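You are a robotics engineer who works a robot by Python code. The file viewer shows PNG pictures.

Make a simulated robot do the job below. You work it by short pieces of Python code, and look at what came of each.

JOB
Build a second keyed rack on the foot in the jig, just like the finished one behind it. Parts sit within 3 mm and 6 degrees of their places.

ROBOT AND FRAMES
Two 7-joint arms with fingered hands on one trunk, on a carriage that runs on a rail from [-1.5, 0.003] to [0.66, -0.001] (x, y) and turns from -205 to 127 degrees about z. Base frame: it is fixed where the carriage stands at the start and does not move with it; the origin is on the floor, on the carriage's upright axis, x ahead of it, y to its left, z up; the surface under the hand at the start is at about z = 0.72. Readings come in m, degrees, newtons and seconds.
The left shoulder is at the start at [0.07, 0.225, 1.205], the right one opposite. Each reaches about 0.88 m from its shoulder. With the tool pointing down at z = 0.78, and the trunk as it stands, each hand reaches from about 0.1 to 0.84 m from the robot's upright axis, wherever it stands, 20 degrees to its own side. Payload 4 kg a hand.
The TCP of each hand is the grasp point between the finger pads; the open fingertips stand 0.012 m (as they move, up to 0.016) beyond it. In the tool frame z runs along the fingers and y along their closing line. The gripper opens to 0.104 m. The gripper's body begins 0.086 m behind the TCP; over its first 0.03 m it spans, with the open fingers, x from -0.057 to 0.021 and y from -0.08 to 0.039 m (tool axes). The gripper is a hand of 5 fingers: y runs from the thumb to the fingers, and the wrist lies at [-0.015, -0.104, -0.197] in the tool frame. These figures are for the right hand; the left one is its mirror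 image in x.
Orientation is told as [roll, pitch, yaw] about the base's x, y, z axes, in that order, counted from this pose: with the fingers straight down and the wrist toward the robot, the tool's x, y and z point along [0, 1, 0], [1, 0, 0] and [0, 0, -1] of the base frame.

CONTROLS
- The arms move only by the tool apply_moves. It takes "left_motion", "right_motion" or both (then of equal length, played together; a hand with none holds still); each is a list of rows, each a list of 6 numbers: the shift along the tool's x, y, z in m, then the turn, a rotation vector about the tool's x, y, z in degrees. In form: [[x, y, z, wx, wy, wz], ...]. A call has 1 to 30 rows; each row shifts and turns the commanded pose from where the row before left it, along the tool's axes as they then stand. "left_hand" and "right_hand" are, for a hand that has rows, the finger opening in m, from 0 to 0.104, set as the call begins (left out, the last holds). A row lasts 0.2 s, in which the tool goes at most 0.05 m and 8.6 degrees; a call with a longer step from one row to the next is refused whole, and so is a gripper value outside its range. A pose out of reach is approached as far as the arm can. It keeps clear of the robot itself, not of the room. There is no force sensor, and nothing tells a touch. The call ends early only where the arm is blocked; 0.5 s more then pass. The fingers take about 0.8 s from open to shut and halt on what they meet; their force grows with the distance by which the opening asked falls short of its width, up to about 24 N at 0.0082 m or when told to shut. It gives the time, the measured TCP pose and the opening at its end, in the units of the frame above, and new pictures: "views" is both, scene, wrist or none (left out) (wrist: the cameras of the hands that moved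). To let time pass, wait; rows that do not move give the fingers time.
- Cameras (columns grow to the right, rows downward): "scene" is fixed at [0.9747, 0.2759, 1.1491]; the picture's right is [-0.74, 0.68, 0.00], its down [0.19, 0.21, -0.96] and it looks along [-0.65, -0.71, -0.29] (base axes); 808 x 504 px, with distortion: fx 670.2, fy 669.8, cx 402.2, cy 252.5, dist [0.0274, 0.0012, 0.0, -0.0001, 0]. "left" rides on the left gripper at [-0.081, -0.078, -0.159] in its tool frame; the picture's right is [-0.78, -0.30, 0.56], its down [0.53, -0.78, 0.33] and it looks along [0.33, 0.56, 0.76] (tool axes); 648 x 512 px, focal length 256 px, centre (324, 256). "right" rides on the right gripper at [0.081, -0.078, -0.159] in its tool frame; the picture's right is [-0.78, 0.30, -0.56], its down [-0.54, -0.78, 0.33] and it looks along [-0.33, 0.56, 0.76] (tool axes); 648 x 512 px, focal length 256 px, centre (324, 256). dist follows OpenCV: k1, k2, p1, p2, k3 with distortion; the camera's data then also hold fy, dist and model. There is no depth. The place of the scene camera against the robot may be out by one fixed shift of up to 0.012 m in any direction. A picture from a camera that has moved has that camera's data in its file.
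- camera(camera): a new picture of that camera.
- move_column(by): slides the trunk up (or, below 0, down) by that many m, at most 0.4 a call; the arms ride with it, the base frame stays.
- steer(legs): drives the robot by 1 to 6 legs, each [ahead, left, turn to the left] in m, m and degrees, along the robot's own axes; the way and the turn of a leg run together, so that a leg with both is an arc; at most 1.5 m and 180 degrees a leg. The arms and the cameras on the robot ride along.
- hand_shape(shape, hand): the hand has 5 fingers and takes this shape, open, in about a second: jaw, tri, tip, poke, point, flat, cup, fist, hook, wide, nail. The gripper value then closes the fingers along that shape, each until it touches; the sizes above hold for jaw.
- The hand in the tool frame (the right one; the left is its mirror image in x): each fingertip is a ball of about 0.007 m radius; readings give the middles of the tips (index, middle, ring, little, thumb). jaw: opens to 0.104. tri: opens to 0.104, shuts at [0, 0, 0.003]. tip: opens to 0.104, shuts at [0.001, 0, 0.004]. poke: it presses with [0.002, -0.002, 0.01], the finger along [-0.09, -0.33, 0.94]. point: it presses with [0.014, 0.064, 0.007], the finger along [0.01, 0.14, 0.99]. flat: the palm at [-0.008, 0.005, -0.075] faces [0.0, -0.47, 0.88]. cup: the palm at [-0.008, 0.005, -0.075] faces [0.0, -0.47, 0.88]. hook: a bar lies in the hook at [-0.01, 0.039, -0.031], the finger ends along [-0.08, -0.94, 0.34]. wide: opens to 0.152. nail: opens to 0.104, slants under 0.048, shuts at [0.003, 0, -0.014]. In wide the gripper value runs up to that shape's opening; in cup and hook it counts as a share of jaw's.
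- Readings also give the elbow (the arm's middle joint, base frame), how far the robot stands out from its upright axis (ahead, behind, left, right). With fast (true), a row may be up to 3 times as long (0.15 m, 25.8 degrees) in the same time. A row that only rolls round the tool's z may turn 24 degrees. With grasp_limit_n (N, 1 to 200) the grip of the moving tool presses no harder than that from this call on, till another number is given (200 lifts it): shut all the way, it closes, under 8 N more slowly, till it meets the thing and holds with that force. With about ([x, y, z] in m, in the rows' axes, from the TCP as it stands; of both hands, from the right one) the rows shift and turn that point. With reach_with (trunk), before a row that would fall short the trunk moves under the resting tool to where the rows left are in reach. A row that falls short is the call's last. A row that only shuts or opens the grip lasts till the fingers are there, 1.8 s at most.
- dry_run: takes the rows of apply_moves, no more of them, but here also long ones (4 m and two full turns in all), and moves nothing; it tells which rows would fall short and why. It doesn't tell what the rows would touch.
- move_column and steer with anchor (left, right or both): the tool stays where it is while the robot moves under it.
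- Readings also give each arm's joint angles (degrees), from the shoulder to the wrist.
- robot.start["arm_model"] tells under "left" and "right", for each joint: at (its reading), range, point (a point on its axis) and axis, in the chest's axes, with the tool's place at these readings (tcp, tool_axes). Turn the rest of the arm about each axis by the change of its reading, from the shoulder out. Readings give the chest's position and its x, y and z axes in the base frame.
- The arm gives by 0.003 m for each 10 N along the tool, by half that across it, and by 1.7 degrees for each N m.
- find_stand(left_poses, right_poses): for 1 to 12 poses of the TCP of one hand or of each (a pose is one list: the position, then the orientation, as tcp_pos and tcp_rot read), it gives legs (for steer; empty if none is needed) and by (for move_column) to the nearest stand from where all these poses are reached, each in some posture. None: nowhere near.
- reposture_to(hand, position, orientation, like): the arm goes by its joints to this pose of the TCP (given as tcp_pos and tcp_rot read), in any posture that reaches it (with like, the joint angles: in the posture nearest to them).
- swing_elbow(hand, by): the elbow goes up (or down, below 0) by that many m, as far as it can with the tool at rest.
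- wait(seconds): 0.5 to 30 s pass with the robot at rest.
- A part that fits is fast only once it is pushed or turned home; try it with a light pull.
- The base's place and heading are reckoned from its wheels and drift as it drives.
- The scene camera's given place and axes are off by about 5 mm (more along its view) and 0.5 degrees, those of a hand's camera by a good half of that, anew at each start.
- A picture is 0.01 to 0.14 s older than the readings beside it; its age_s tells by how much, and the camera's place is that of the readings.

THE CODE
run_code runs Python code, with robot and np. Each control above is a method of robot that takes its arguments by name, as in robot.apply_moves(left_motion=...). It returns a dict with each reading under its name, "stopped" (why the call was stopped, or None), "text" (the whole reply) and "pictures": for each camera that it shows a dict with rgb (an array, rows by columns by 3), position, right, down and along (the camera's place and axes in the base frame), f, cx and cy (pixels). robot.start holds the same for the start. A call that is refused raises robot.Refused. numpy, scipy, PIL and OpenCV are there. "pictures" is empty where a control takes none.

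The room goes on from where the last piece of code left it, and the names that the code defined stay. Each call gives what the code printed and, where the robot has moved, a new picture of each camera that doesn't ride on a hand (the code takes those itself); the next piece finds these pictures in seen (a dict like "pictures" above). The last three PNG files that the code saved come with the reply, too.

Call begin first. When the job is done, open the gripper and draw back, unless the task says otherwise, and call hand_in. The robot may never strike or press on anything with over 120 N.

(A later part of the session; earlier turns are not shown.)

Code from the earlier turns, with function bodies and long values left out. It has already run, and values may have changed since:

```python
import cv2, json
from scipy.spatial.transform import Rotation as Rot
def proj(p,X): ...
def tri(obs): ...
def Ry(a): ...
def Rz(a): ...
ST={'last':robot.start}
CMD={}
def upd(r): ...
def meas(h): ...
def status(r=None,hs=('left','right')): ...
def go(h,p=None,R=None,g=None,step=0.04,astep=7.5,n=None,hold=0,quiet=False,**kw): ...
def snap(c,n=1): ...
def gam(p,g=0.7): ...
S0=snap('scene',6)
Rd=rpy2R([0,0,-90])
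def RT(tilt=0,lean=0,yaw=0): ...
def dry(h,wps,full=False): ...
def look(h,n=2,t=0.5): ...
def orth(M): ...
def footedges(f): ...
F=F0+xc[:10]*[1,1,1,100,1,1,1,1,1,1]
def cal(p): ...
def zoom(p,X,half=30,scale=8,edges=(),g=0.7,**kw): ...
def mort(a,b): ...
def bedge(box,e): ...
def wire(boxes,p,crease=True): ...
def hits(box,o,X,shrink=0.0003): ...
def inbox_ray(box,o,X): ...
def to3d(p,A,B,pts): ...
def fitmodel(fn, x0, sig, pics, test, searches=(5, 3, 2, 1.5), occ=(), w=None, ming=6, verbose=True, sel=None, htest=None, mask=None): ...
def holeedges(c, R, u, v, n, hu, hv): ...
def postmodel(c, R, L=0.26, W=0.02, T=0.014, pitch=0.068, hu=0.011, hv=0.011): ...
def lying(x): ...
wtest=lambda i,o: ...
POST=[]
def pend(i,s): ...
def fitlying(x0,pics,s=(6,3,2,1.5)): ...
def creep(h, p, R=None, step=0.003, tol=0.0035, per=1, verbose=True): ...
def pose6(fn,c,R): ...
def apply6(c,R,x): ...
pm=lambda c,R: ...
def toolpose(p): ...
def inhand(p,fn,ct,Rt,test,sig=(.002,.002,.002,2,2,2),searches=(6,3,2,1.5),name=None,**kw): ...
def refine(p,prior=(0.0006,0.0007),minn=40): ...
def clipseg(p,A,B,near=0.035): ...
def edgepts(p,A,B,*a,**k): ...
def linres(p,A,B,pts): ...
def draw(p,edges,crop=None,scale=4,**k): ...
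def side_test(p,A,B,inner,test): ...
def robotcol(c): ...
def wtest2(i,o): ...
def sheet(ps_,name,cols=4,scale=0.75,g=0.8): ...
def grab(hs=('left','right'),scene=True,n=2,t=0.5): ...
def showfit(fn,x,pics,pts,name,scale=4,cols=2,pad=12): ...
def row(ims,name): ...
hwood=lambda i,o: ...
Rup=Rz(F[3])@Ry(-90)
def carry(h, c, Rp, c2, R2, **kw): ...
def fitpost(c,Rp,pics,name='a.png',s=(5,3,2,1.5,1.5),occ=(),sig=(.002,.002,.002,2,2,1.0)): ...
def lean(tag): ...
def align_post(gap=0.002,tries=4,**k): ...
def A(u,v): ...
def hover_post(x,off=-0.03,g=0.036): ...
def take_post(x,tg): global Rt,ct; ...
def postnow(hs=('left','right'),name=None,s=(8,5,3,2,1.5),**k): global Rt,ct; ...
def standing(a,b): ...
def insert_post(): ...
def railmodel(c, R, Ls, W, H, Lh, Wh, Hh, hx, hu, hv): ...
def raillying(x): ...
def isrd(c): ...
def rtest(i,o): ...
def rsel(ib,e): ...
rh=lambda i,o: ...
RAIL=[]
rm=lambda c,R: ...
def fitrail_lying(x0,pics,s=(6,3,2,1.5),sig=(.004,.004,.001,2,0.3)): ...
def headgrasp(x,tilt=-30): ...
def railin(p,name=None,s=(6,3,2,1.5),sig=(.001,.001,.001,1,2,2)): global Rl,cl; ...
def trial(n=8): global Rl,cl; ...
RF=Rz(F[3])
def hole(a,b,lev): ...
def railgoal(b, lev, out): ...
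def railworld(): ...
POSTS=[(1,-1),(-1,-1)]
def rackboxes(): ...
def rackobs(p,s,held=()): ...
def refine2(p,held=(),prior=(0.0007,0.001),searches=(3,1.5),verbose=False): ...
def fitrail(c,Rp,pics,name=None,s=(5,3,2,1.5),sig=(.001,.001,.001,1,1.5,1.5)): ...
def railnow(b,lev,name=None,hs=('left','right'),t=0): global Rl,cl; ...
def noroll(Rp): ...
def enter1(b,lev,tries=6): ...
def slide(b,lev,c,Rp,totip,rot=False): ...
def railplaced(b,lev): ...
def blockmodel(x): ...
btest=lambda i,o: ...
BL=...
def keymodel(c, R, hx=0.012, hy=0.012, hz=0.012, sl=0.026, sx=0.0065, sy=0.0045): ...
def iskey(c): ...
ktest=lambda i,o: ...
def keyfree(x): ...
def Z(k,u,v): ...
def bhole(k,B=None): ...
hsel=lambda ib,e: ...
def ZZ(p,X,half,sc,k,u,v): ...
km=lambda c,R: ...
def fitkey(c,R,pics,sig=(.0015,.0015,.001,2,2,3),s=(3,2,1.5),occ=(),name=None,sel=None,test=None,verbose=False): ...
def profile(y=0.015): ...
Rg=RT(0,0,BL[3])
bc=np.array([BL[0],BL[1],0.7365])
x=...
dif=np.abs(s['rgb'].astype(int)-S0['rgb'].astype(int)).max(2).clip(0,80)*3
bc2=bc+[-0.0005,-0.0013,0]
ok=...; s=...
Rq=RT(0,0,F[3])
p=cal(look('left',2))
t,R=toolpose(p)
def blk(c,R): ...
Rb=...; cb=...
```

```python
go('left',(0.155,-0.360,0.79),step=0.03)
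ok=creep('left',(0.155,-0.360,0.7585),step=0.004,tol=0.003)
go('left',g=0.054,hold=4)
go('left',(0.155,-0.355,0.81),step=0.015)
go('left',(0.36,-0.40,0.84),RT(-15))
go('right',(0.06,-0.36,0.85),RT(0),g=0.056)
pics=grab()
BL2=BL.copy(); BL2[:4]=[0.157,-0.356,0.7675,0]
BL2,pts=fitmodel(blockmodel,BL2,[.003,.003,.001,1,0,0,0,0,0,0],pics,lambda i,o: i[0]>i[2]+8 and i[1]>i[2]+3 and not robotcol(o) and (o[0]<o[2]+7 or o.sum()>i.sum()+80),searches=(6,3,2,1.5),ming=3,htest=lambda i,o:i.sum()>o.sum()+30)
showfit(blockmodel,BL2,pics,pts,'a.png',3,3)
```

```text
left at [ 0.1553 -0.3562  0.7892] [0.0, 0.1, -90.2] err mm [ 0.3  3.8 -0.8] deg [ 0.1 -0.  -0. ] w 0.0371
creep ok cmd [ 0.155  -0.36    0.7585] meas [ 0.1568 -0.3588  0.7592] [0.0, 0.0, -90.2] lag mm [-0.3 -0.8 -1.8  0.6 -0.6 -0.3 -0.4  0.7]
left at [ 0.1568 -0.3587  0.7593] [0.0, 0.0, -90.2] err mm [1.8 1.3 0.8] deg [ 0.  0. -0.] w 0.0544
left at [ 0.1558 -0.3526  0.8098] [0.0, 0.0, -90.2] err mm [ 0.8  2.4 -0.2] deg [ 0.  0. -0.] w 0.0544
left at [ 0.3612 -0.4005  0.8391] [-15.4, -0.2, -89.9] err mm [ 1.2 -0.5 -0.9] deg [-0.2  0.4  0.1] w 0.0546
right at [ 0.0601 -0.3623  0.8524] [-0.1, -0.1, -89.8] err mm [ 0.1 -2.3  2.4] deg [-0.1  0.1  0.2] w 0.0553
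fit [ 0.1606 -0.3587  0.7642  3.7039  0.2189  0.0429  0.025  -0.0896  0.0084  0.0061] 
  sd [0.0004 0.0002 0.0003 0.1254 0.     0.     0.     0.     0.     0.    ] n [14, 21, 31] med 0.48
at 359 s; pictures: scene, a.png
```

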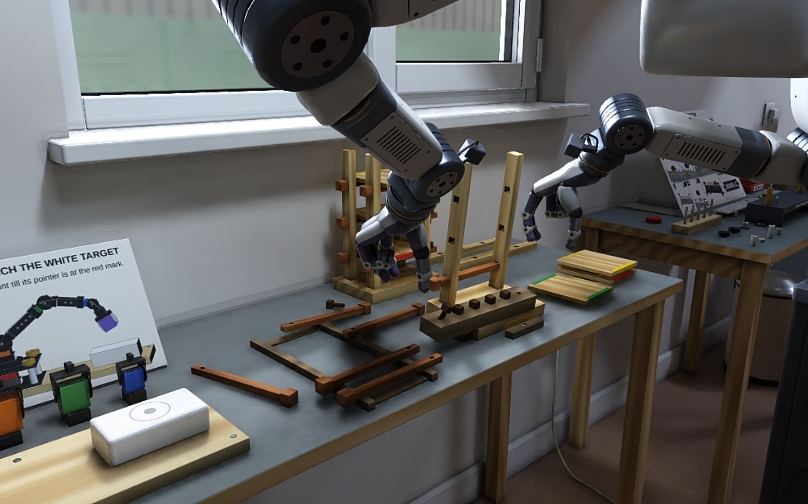

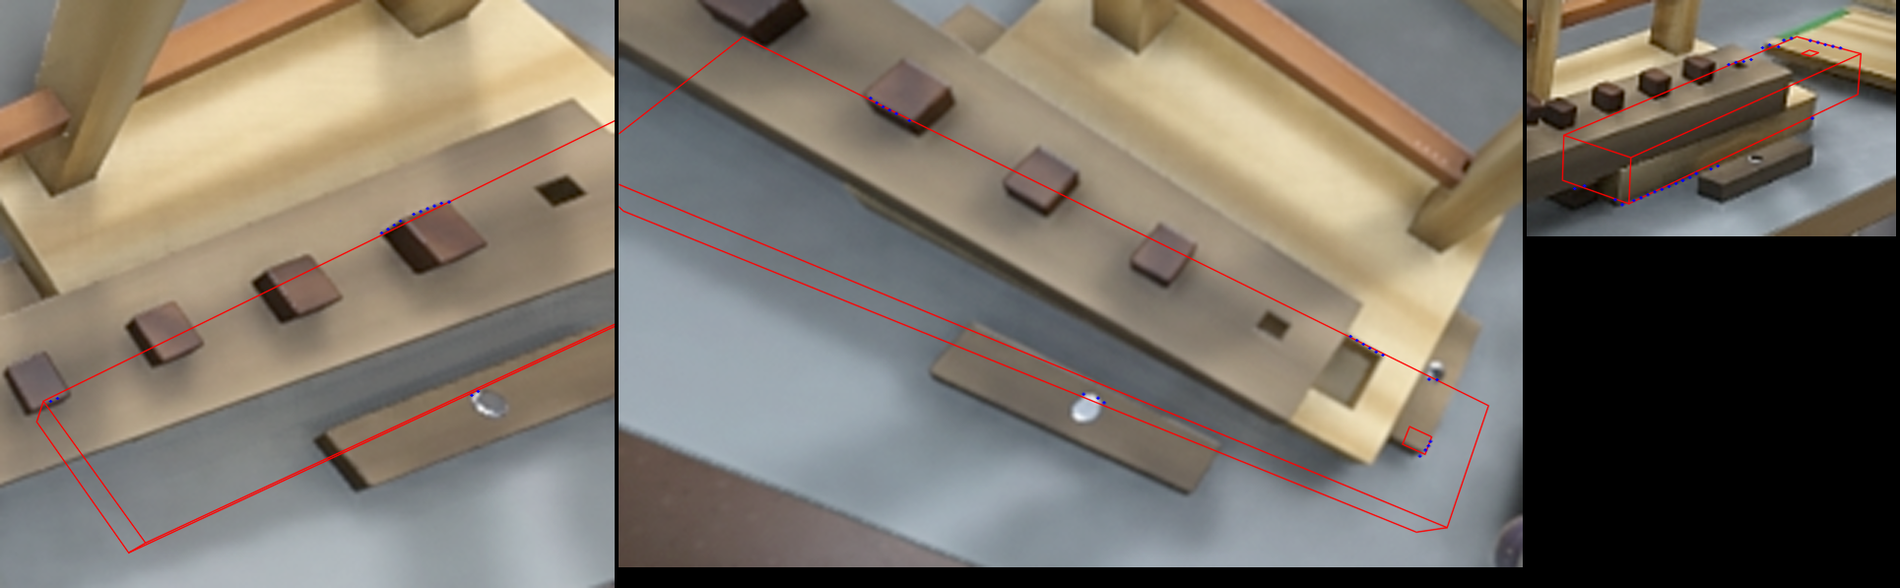

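```python
raw=[snap('left',2),snap('right',2),snap('scene',4)]; pics=[cal(r_) for r_ in raw]
status()
sheet([gam(pics[0])['rgb'],gam(pics[1])['rgb']],'a.png',2,1.45)
row([draw(pics[2],[],(380,130,580,370),5,g=0.6),draw(pics[2],footedges(F)+wire(rackboxes(),pics[2]),(380,130,580,370),5,g=0.6)],'b.png')
```

```text
left [0.3598, -0.4009, 0.8395] [-15.1, -0.2, -89.9] w 0.0546 J [41.3, 64.4, -93.4, 121.0, -0.4, -45.0, 101.6] el [0.6816, -0.1866, 1.1778]
right [0.0605, -0.3622, 0.8522] [0.0, -0.1, -89.8] w 0.0553 J [-3.9, 25.9, -45.3, 125.7, -13.4, -79.9, 51.0] el [-0.2026, -0.0579, 0.9929]
t 359.0 base [0.166, -0.0007, -90.4] chest [0.1628, 0.0008, 1.305] stopped None
at 359 s; pictures: a.png, b.png
```

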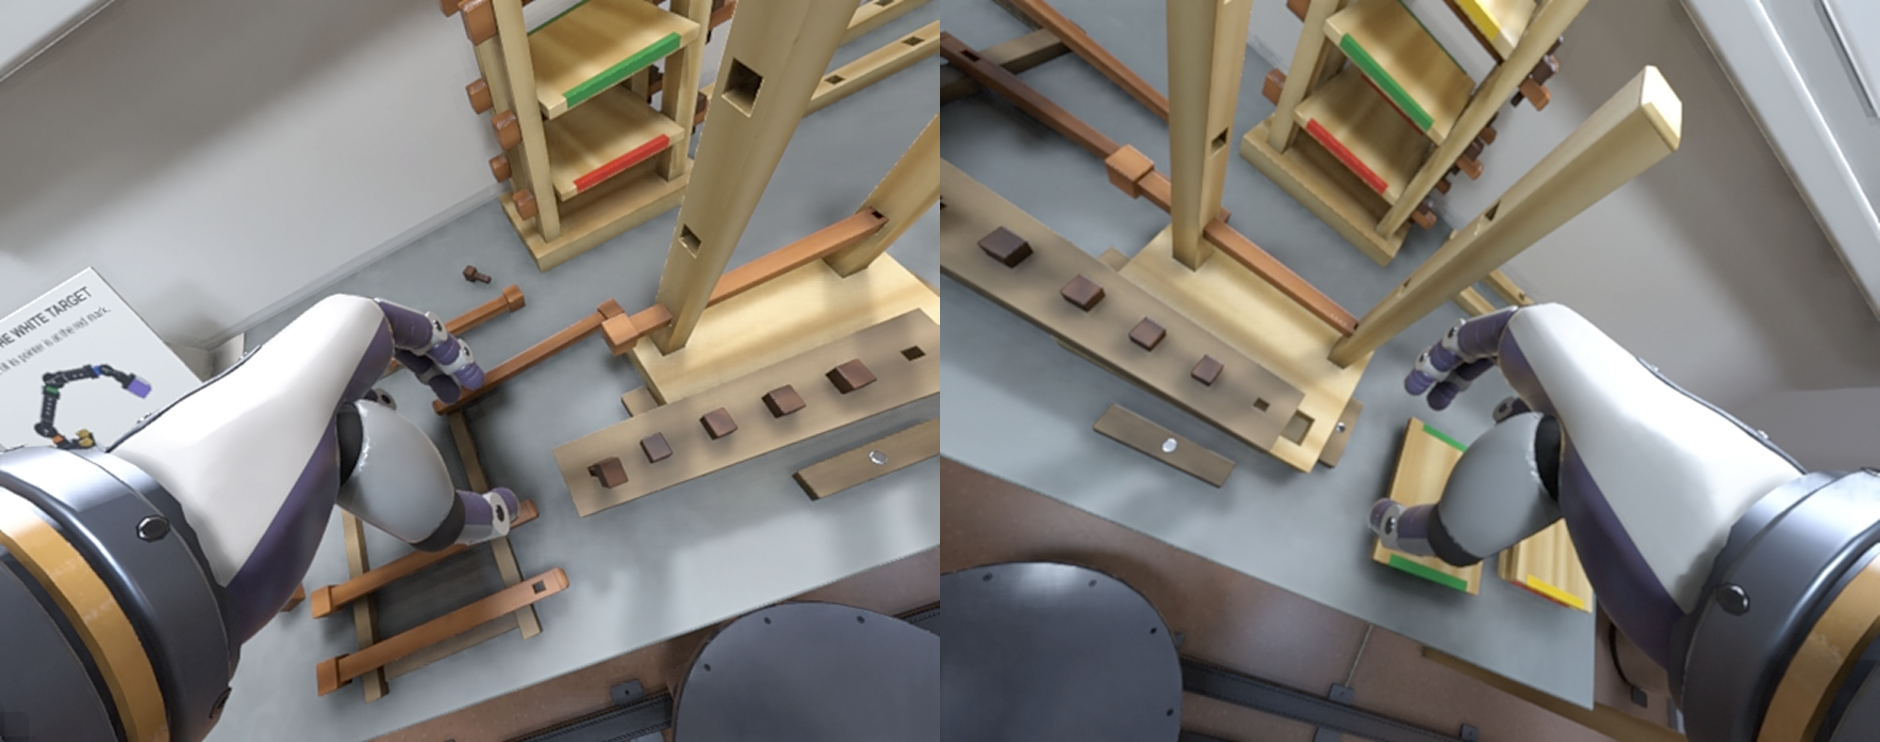

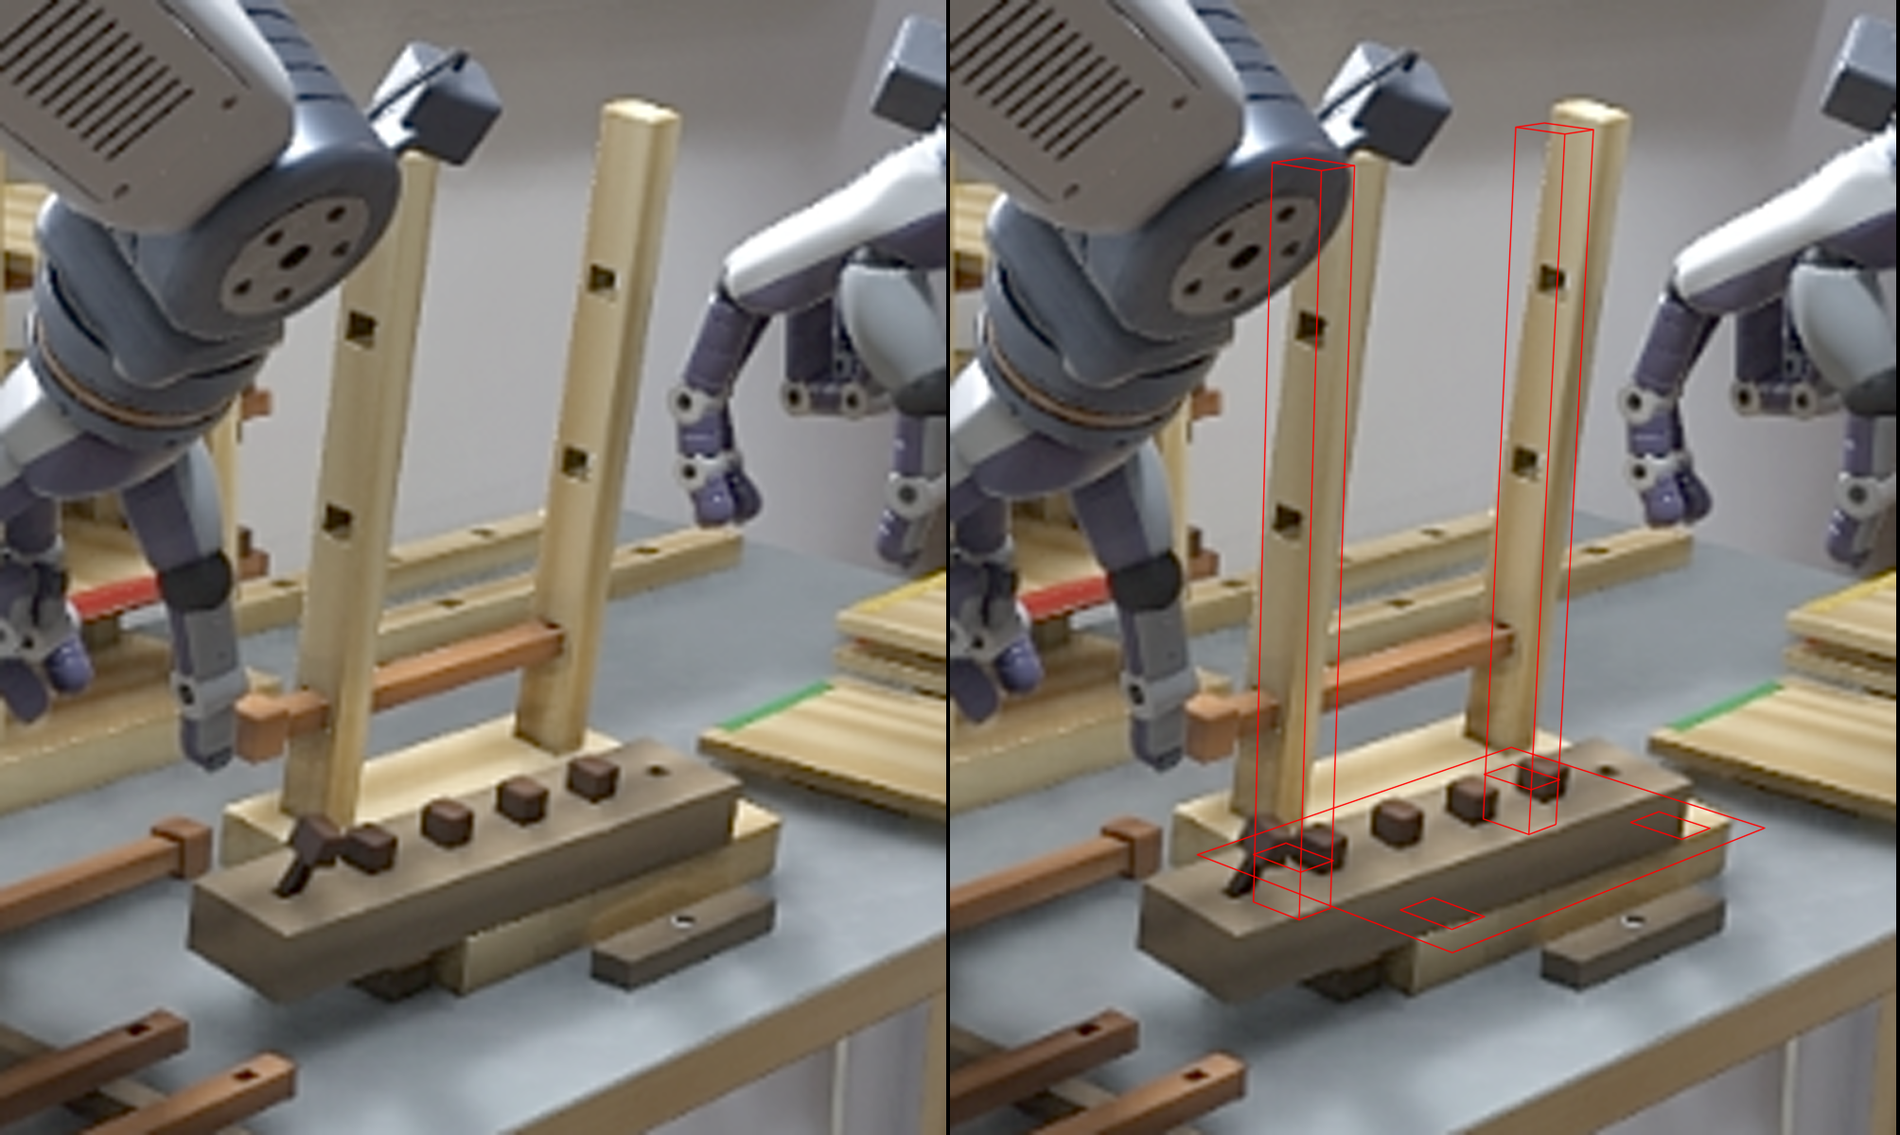

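```python
def handspheres(h,shape=None,w=None):
    r=ST['last']; shape=shape or r[h+'_shape']; w=r[h+'_grip_width'] if w is None else w; a=max(w,0)/2+0.007; S=[]
    zt=0.004 if shape!='wide' else 0.004-0.012*max(0,(w-0.08)/0.07)
    def fin(x,xm,z=0): return [(x,a,zt+z,.0075),(x*0.7+xm*0.3,a+0.011-0.09*a,zt-0.010+z,.009),(x*.4+xm*.6,0.026+0.55*a,-0.022+z,.009),(xm,0.028+0.45*a,-0.036+z,.0095),(xm,0.028+0.22*a,-0.056+z,.010)]
    def curl(xm,z): return [(xm,0.028,z,.0095),(xm+0.002,0.014,z-0.001,.009),(xm+0.003,0.0,z-0.003,.009),(xm+0.004,-0.006,z-0.02,.008),(xm,0.028,z-0.02,.0095)]
    if shape=='tip': S+=fin(0.001,0.007)+curl(-0.011,-0.031)+curl(-0.029,-0.039)+curl(-0.045,-0.047)
    elif shape=='tri': S+=fin(0.009,0.008)+fin(-0.009,-0.011)+curl(-0.029,-0.039)+curl(-0.045,-0.047)
    else: S+=fin(0.006,0.008)+fin(-0.011,-0.011)+fin(-0.028,-0.029,-0.004)+fin(-0.043,-0.046,-0.018)
    S+=[(0,-a,zt-0.001,.0075),(0,-a-0.008,zt-0.017,.0095),(0,-0.018-0.75*a,-0.032,.0095),(0,-0.024-0.55*a,-0.047,.012),(0.003,-0.03-0.25*a,-0.068,.018),(0.002,-0.04,-0.095,.018)]
    for x in (0.006,-0.018,-0.042):
        S+=[(x,0.025,-0.082,.015),(x,0.003,-0.097,.016),(x*0.9,-0.02,-0.112,.017),(x*.7-0.004,-0.042,-0.128,.019)]
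    S+=[(-0.015,-0.062,-0.148,.034),(-0.015,-0.083,-0.172,.04),(-0.015,-0.104,-0.197,.049),(0.086,-0.087,-0.171,.02),(0.06,-0.088,-0.175,.01),(0.04,-0.088,-0.178,.01)]
    S=np.array(S)
    if h=='left': S[:,0]*=-1
    return S
def shoulder(h):
    r=ST['last']; A=np.array(r['chest axes']); hd=np.radians(r['robot x, y, heading'][2])
    return np.array(r['chest position'])+Rz(np.degrees(hd))@np.array([0.07,0.225 if h=='left' else -0.225,0])
def armspheres(h,p,R):
    W=p+R@np.array([0.015 if h=='left' else -0.015,-0.104,-0.197]); S=shoulder(h); d=np.linalg.norm(W-S); u=(W-S)/d
    a=(0.3406**2-0.3206**2+d*d)/(2*d); rr=np.sqrt(max(0,0.3406**2-a*a)); out=[]
    e0=np.array(ST['last'][h+'_elbow'])-S
    pref=Rz(ST['last']['robot x, y, heading'][2])@np.array([0.05,0.17 if h=='left' else -0.17,-0.29])
    for e in (e0,pref):
        v=e-u*(e@u); E=S+u*a+v/np.linalg.norm(v)*rr
        out+=[list(W+(E-W)*k)+[0.043 if k<0.9 else 0.07] for k in (0.15,0.3,0.45,0.6,0.8,1.0)]
    return np.array(out)
def aabb(x0,x1,y0,y1,z0,z1): return (np.array([x0+x1,y0+y1,z0+z1])/2,np.eye(3),np.array([x1-x0,y1-y0,z1-z0])/2)
OBS={'table':[aabb(-0.28,1.6,-0.732,-0.28,0.69,0.7195)],'wall':[aabb(-2,2,-0.9,-0.745,0,2)],'sill':[aabb(-0.5,0.71,-0.75,-0.692,1.0,1.035)],
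 'model':[aabb(0.093,0.265,-0.703,-0.583,0.72,0.744),aabb(0.082,0.265,-0.70,-0.583,0.744,0.945),aabb(0.108,0.25,-0.689,-0.597,0.744,0.985)],
 'poster':[aabb(0.633,0.9,-0.73,-0.59,0.72,0.78),aabb(0.633,0.9,-0.73,-0.62,0.78,0.835),aabb(0.633,0.9,-0.73,-0.65,0.835,0.892)],'board':[aabb(0.65,1.1,-0.52,-0.32,0.72,0.775)]}
def sdist(box,X):
    c,R,hs=box; q=np.abs((X-c)@R)-hs; return np.linalg.norm(np.maximum(q,0),axis=1)+np.minimum(q.max(1),0)
HELD={}
def allspheres(h,p,R,w=None,shape=None):
    S=handspheres(h,shape,w)
    if HELD.get(h) is not None: S=np.vstack([S,HELD[h]])
    X=np.hstack([p+S[:,:3]@R.T,S[:,3:]]); return np.vstack([X,armspheres(h,p,R)])
def clearance(h,p0,Ra,p1,Rb,g=None,shape=None):
    rv=Rot.from_matrix(Ra.T@Rb).as_rotvec(); n=max(2,int(np.linalg.norm(p1-p0)/0.006)+1,int(np.degrees(np.linalg.norm(rv))/2)+1); best={}
    w0=ST['last'][h+'_grip_width']; w=w0 if g is None else max(g,w0)
    o='left' if h=='right' else 'right'; O=allspheres(o,*CMD[o])
    for k in np.linspace(0,1,n):
        X=allspheres(h,p0+(p1-p0)*k,Ra@Rot.from_rotvec(rv*k).as_matrix(),w,shape)
        ds={name:np.min([sdist(b,X[:,:3])-X[:,3] for b in bs],0) for name,bs in OBS.items() if len(bs)}
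        ds['other']=(np.linalg.norm(X[:,None,:3]-O[None,:,:3],axis=2)-X[:,None,3]-O[None,:,3]).min(1)
        for name,d in ds.items():
            i=d.argmin()
            if name not in best or d[i]<best[name][0]: best[name]=(d[i],round(float(k),2),int(i),len(X))
    return best
_go=go
class Near(Exception): pass
def go(h,p=None,R=None,g=None,near=(),margin=0.006,**kw):
    p0,Ra=CMD[h]; p1=p0 if p is None else np.array(p,float); Rb=Ra if R is None else R
    if near!='all':
        b=clearance(h,p0,Ra,p1,Rb,g); bad={k:(round(v[0]*1000,1),)+v[1:] for k,v in b.items() if k not in near and v[0]<(margin if k!='other' else 0.012)}
        if bad: raise Near(str(bad))
    return _go(h,p,R,g,**kw)
def check(h,wps,g=None,shape=None,lim=0.03):
    p,R=CMD[h]
    for q,Q in wps:
        q=np.array(q,float); b=clearance(h,p,R,q,Q,g,shape); print(np.round(q,3),{k:(round(v[0]*1000,1),)+v[1:3] for k,v in b.items() if v[0]<lim}); p,R=q,Q
def creep(h,p,R=None,step=0.003,tol=0.0035,per=1,verbose=True,g=None):
    p0,Ra=CMD[h]; p=np.array(p,float); n=max(1,int(np.ceil(np.linalg.norm(p-p0)/step-1e-6))); u=(p-p0)/max(1e-9,np.linalg.norm(p-p0)); log=[]
    R=Ra if R is None else R; rv=Rot.from_matrix(R@Ra.T).as_rotvec(); ok=True
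    for i in range(1,n+1):
        q=p0+(p-p0)*i/n; r=_go(h,q,Rot.from_rotvec(rv*i/n).as_matrix()@Ra,n=per,quiet=True)
        e=meas(h)[0]-q; log.append(-e@u)
        if r['stopped'] or -e@u>tol: ok=False; break
    if verbose: print('creep','ok' if ok else 'HALT','cmd',CMD[h][0],'meas',meas(h)[0],ST['last'][h+'_tcp_rot'],'lag mm',np.round(np.array(log)*1000,1))
    return ok
def showspheres(p,crop,scale,hs=('left','right')):
    im=draw(p,[],crop,scale,g=0.6)
    for h in hs:
        t,R=meas(h); S=handspheres(h); X=t+S[:,:3]@R.T; uv=(proj(p,X)-crop[:2])*scale; z=(X-p['position'])@p['along']
        for (u,v),zz,r_ in zip(uv,z,S[:,3]): cv2.circle(im,(int(u),int(v)),int(r_/zz*p['f']*scale),(0,255,0),1,cv2.LINE_AA)
    return im
row([showspheres(pics[2],(340,80,680,310),5)],'a.png')
OBS['rack']=rackboxes(); 
for k in np.linspace(0,1,1): print(clearance('left',np.array([0.155,-0.355,0.81]),Rq,np.array([0.36,-0.40,0.84]),RT(-15))['rack'])
```

```text
(np.float64(-0.0039092345892489146), 0.4, 2, 56)
at 359 s; pictures: a.png
```

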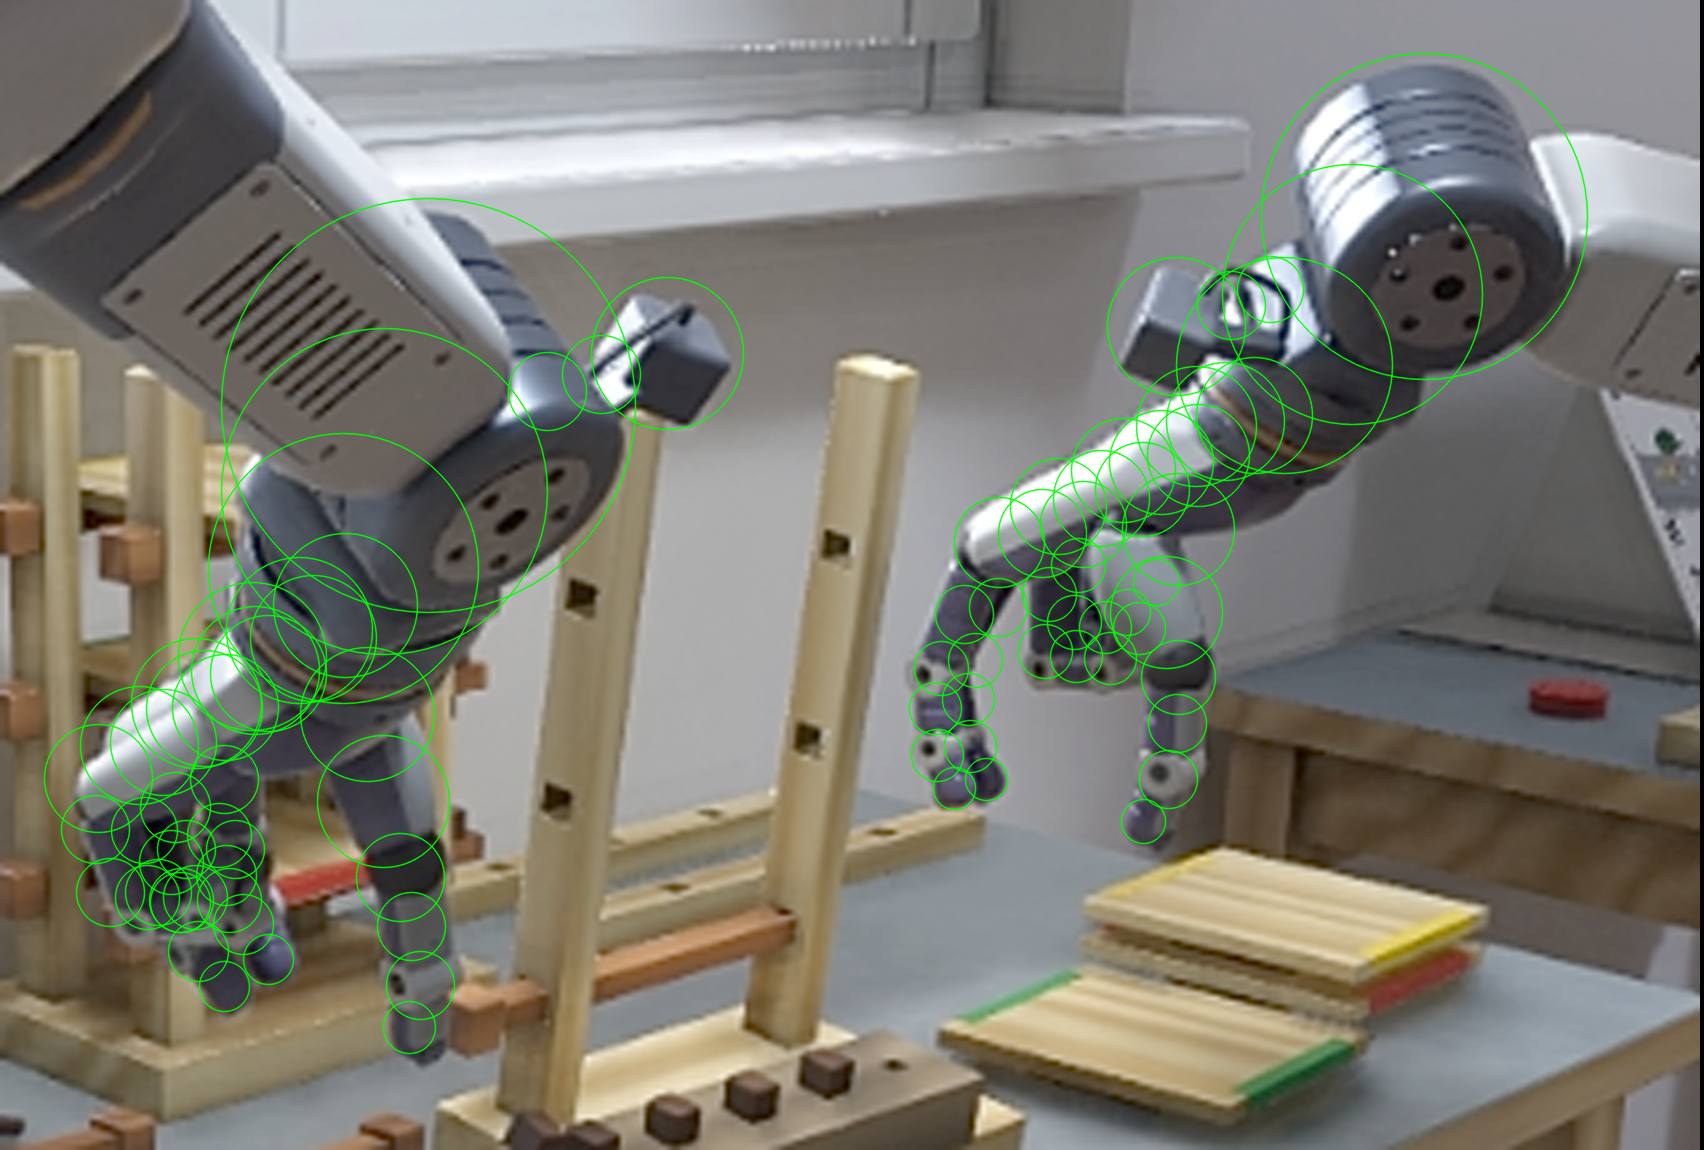

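```python
_hs=handspheres
def handspheres(h,shape=None,w=None):
    S=_hs(h,shape,w); E=np.array([(-0.008,-0.055,-0.12,.024),(-0.034,-0.05,-0.118,.021)])
    if h=='left': E[:,0]*=-1
    return np.vstack([S,E])
pl_,pr_,ps_=pics
def Bz(u,v): return (ps_,380+u/4.745,130+v/4.745)
def Lz(u,v): return (pl_,u/1.45,v/1.45)
def Rz_(u,v): return (pr_,(u-940)/1.45,v/1.45)
P={}
P['foot +x back']=tri([Bz(224,805),Rz_(1168,226)]); P['foot -x front']=tri([Bz(780,820),Rz_(1310,471)]); P['top -x']=tri([Bz(641,108),Rz_(1661,105)])
P['hole0']=tri([Bz(657,771),Lz(912,353),Rz_(1261,404)]); P['blk +x front']=tri([Bz(274,937),Lz(583,516)]); P['blk +x back']=tri([Bz(190,885),Lz(554,450)]); P['key5']=tri([Bz(317,842),Lz(608,473)]); P['railhead']=tri([Bz(260,722),Lz(621,334),Rz_(1131,169)])
for k,v in P.items(): print(k,v)
fc=np.array(F[:3])
src=np.array([fc+RF@[0.085,-0.058,0],fc+RF@[-0.085,0.058,0],mort(-1,-1)+[0,0,0.242]]); dst=np.array([P[k][0] for k in ('foot +x back','foot -x front','top -x')])
Rr_,_=Rot.align_vectors(dst-dst.mean(0),src-src.mean(0)); Rr_=Rr_.as_matrix(); cr=dst.mean(0)+Rr_@(fc-src.mean(0))
def rackmodel(c,R):
    T=lambda X: c+R@(X-fc); bx=[(T(fc-[0,0,0.011]),R@RF,np.array([0.085,0.058,0.011]))]; ex=[]
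    for a,b in POSTS:
        q=pm(T(standing(a,b)[0]),R@Rup); bx+=q[0]; ex+=q[1]
    for a,b in [(1,1),(-1,1)]:
        if (a,b) not in POSTS: ex+=holeedges(T(mort(a,b)),None,R@RF[:,0],R@RF[:,1],R[:,2],F[8]/2,F[9]/2)
    return bx,ex
u=(P['blk +x front'][0]+P['blk +x back'][0])/2-P['hole0'][0]; u/=np.linalg.norm(u); zb=Rr_[:,2]-u*(u@Rr_[:,2]); Rb=np.array([u,np.cross(zb,u),zb]).T; Rb=orth(Rb); cb=P['hole0'][0]+Rb@[0.0896,0,-0.0125]
btest2=lambda i,o: i[0]>i[2]+8 and i[1]>i[2]+3 and not robotcol(o) and (o[0]<o[2]+7 or o.sum()>i.sum()+80)
bh=lambda i,o:i.sum()>o.sum()+30
f=pose6(blk,cb,Rb); x,pts=fitmodel(f,np.zeros(6),[.003]*3+[2]*3,pics,btest2,searches=(4,3,2,1.5),ming=3,htest=bh); cb,Rb=apply6(cb,Rb,x); showfit(f,x,pics,pts,'a.png',3,3)
f=pose6(rackmodel,cr,Rr_); x,pts=fitmodel(f,np.zeros(6),[.003]*3+[2]*3,pics,wtest2,searches=(4,3,2,1.5),ming=4,htest=hwood,occ=blk(cb,Rb)[0]); cr,Rr_=apply6(cr,Rr_,x); showfit(f,x,pics,pts,'b.png',2,3)
print('rack',cr-fc,Rot.from_matrix(Rr_).as_rotvec(degrees=True),'block',cb,Rot.from_matrix(Rb).as_rotvec(degrees=True))
row([zoom(p,P['key5'][0],20,14,g=0.55) for p in (pl_,ps_)],'c.png')
```

```text
foot +x back (array([ 0.2462, -0.4606,  0.7568]), [array([3.1, 2.8]), array([ 0.9, -6.9])])
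foot -x front (array([ 0.0746, -0.3565,  0.7422]), [array([0.3, 0.1]), array([-0. , -0.5])])
top -x (array([ 0.0964, -0.4194,  0.9927]), [array([-0. ,  0.1]), array([ 0.5, -0.3])])
hole0 (array([ 0.1293, -0.3716,  0.7698]), [array([0. , 0.1]), array([ 0.3, -0. ]), array([ 0. , -0.2])])
blk +x front (array([ 0.3294, -0.3594,  0.7668]), [array([1.5, 0.2]), array([-2.5, -1.3])])
blk +x back (array([ 0.3275, -0.4004,  0.7713]), [array([0.5, 0.1]), array([-0.7, -0.4])])
key5 (array([ 0.3046, -0.3696,  0.789 ]), [array([-0.4, -0.1]), array([0.7, 0.4])])
railhead (array([ 0.2581, -0.4411,  0.8   ]), [array([-0.6, -0.3]), array([ 0.7, -0.3]), array([-0.6,  0.9])])
fit [ 0.0001  0.0004  0.0002  1.7514 -0.0248 -0.2623] 
  sd [0.0001 0.0001 0.0002 0.2307 0.1185 0.0519] n [208, 140, 59] med 0.29
fit [-0.0019 -0.0047 -0.0003 -0.7952  0.6736 -3.5084] 
  sd [0.     0.0001 0.     0.0313 0.0149 0.0375] n [241, 440, 310] med 0.24
rack [-0.0009 -0.0139  0.0066] [-7.0179  0.0583 -0.3585] block [ 0.2189 -0.3763  0.7572] [-4.3913  0.3633 -2.6336]
at 359 s; pictures: a.png, b.png, c.png
```

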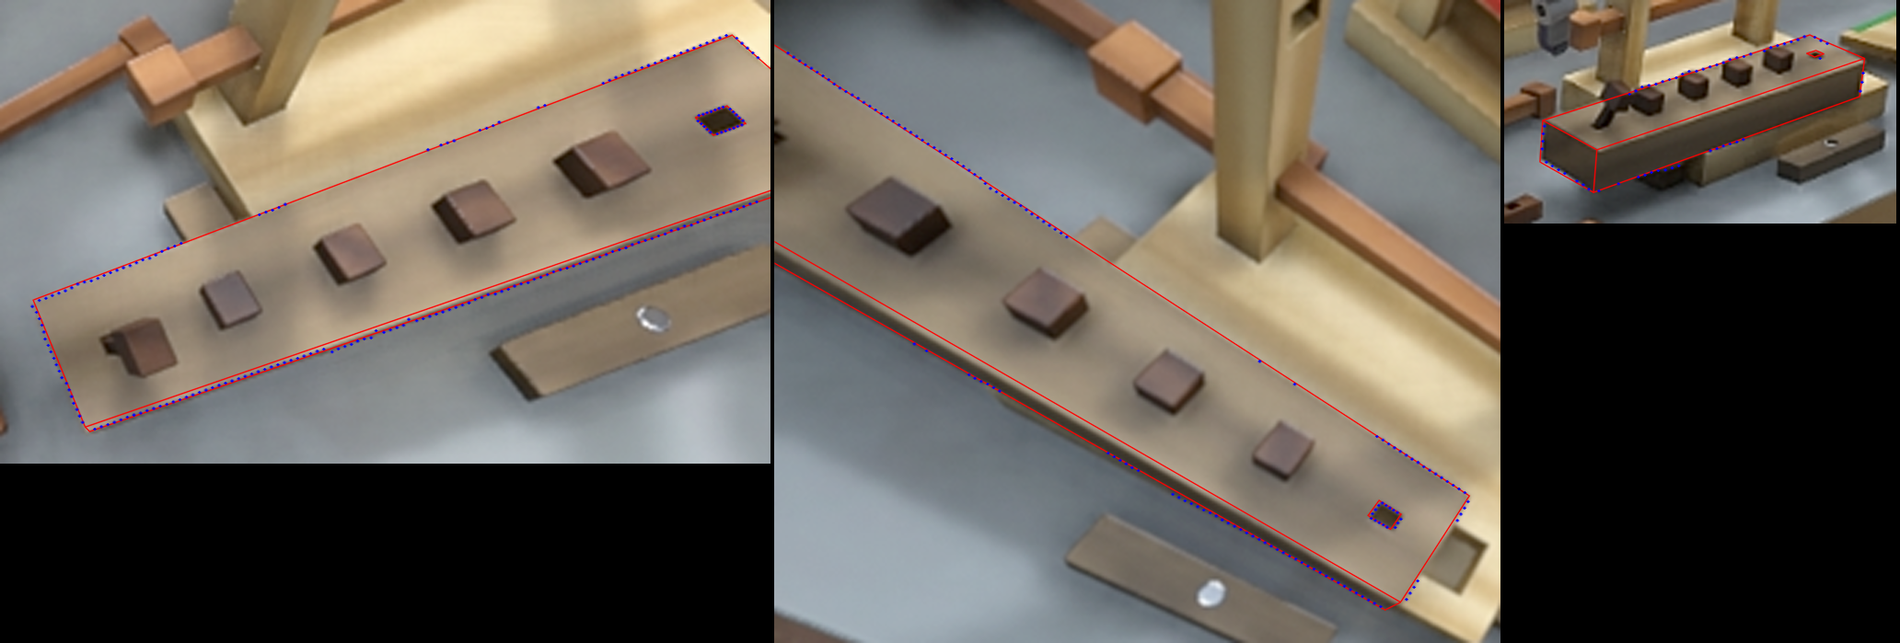

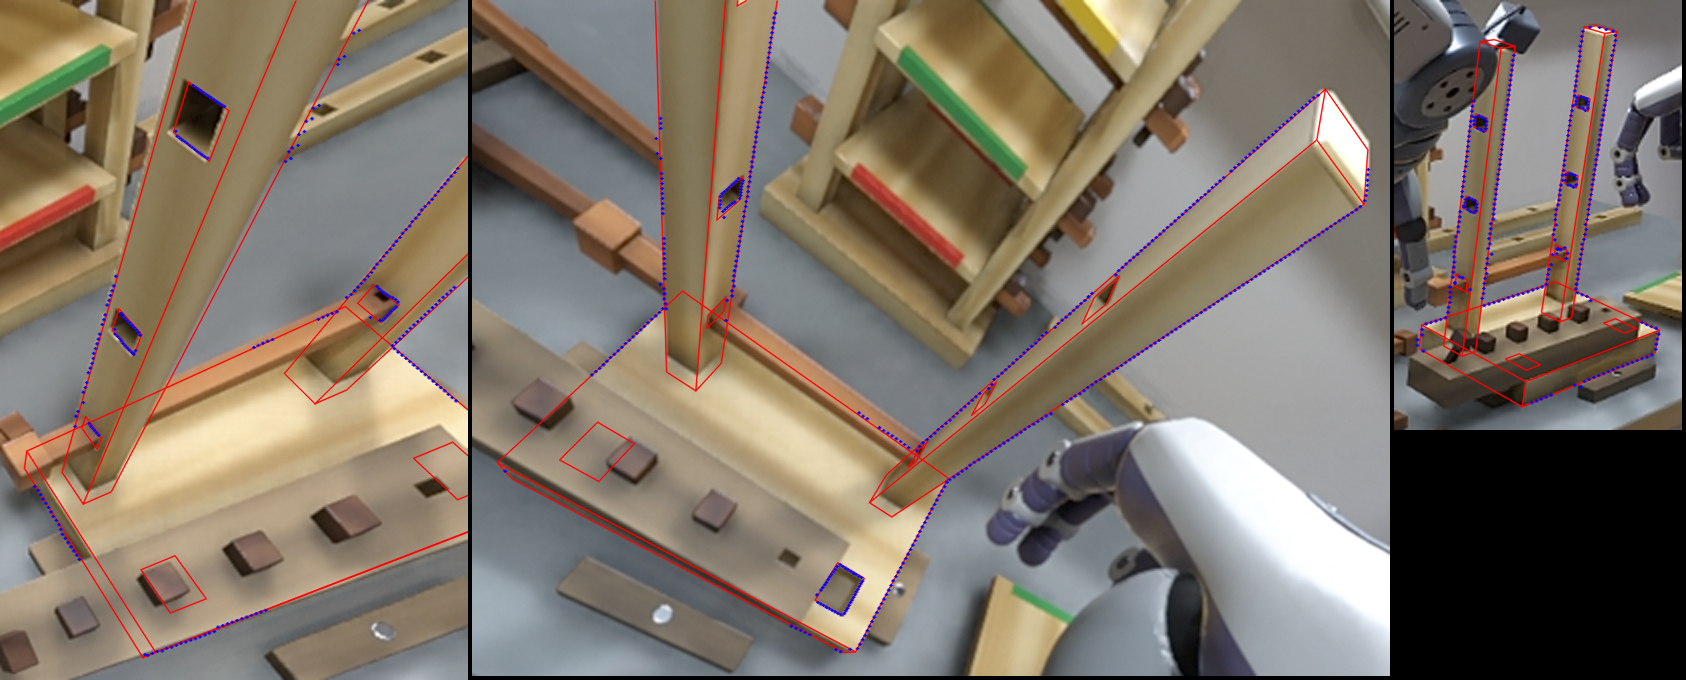

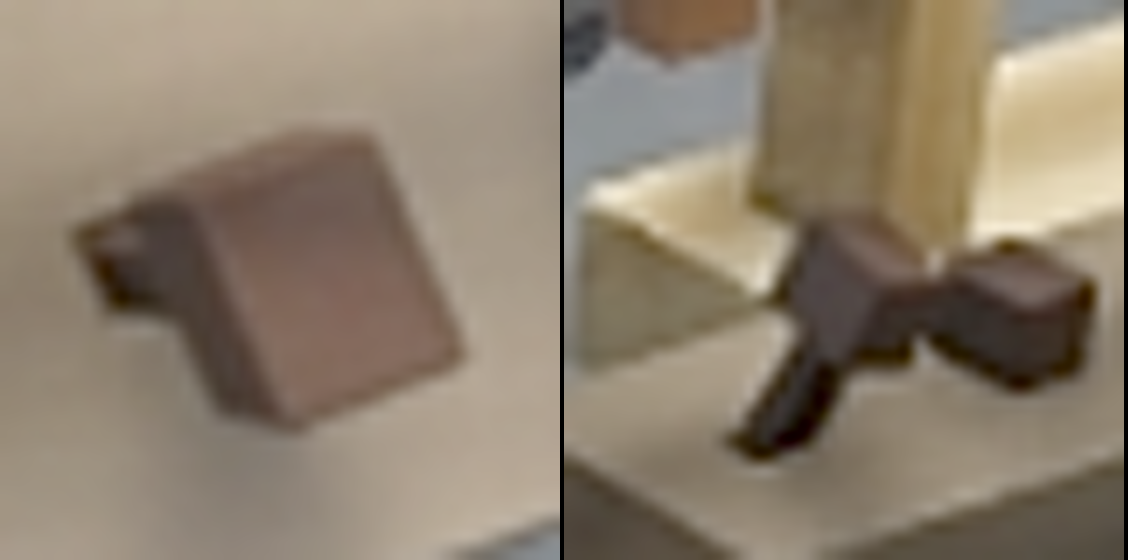

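```python
def tiltedrack(): 
    bx=rackmodel(cr,Rr_)[0]; return bx+rm(P['railhead'][0]-[0.0075,0,0],Rr_@RF)[0]
OBS['rack']=tiltedrack(); OBS['block']=blk(cb,Rb)[0]+[(cb+Rb@[0.018,0,0.018],Rb,np.array([0.078,0.007,0.006]))]
OBS['rails']=[b for i in (0,1,3,4,5) for b in raillying(RAIL[i])[0]]; OBS['tray']=[aabb(0.385,0.516,-0.572,-0.305,0.72,0.7325)]
OBS['shelves']=[aabb(-0.245,0.01,-0.47,-0.315,0.72,0.757)]; OBS['posts']=[b for i in (2,3) for b in lying(POST[i])[0]]
h5=cb+Rb@[0.0904,0,0.0125]; print(h5)
go('left',(0.39,-0.38,0.85))
r=upd(robot.hand_shape(shape='tip',hand='left'))
Rg=RT(-15,0,-2); tg=np.array([0.3045,-0.3775,0.7905])-Rg@np.array([0,0,0.0035])
go('left',(0.39,-0.38,0.85),g=0.046,hold=2)
go('left',tg+[0,0,0.03],Rg)
ok=creep('left',tg,step=0.006,tol=0.004)
a=cal(look('left',2)); s=cal(snap('scene',2))
row([zoom(a,tg,40,8,g=0.55),zoom(s,tg,40,8,g=0.55)],'a.png')
```

```text
[ 0.3093 -0.3795  0.7693]
left at [ 0.3897 -0.3784  0.851 ] [-15.2, -0.2, -89.9] err mm [-0.3  1.6  1. ] deg [-0.2  0.2  0.1] w 0.0546
left at [ 0.39   -0.3781  0.851 ] [-15.2, -0.2, -89.9] err mm [0.  1.9 1. ] deg [-0.2  0.2  0.1] w 0.045
left at [ 0.3066 -0.3755  0.8226] [-15.2, 0.0, -92.2] err mm [ 1.2  2.  -1.3] deg [ 0.   0.2 -0.2] w 0.045
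creep ok cmd [ 0.3054 -0.3775  0.7939] meas [ 0.3059 -0.3762  0.7935] [-15.2, -0.1, -92.3] lag mm [-0.4 -0.3  1.   1.7 -0.4]
at 368 s; pictures: scene, a.png
```

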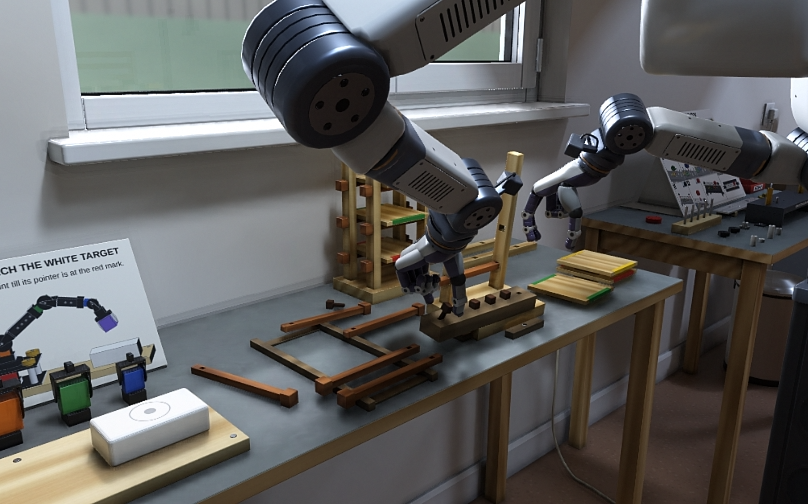

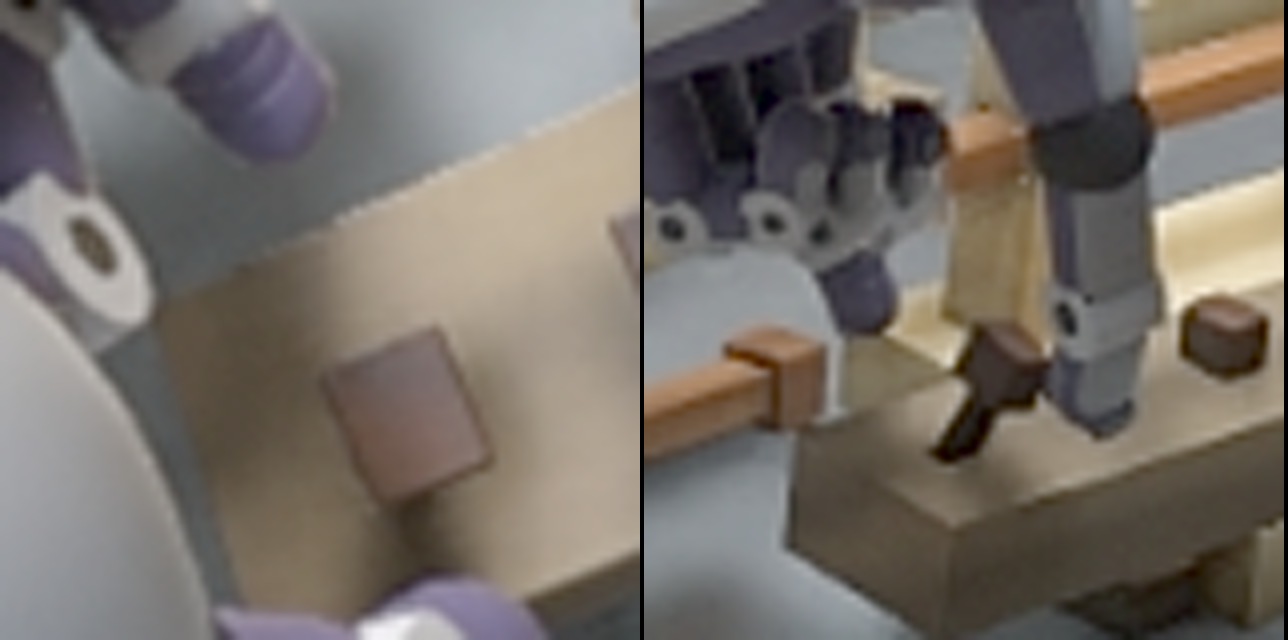

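```python
go('left',g=0.038,hold=2,near='all',grasp_limit_n=5)
ims=[]
for i in range(4):
    _go('left',CMD['left'][0]+[0.0005,-0.0035,0],step=0.002,quiet=True); s=cal(snap('scene',1)); a=cal(snap('left'))
    ims+=[zoom(s,h5+[0,0,0.01],24,9,g=0.55),zoom(a,h5+[0,0,0.01],24,9,g=0.55)]
sheet(ims[::2]+ims[1::2],'a.png',4,1)
```

```text
left at [ 0.3057 -0.376   0.7936] [-15.3, 0.0, -92.3] err mm [ 0.3  1.5 -0.3] deg [ 0.   0.3 -0.3] w 0.0363
at 373 s; pictures: scene, a.png
```

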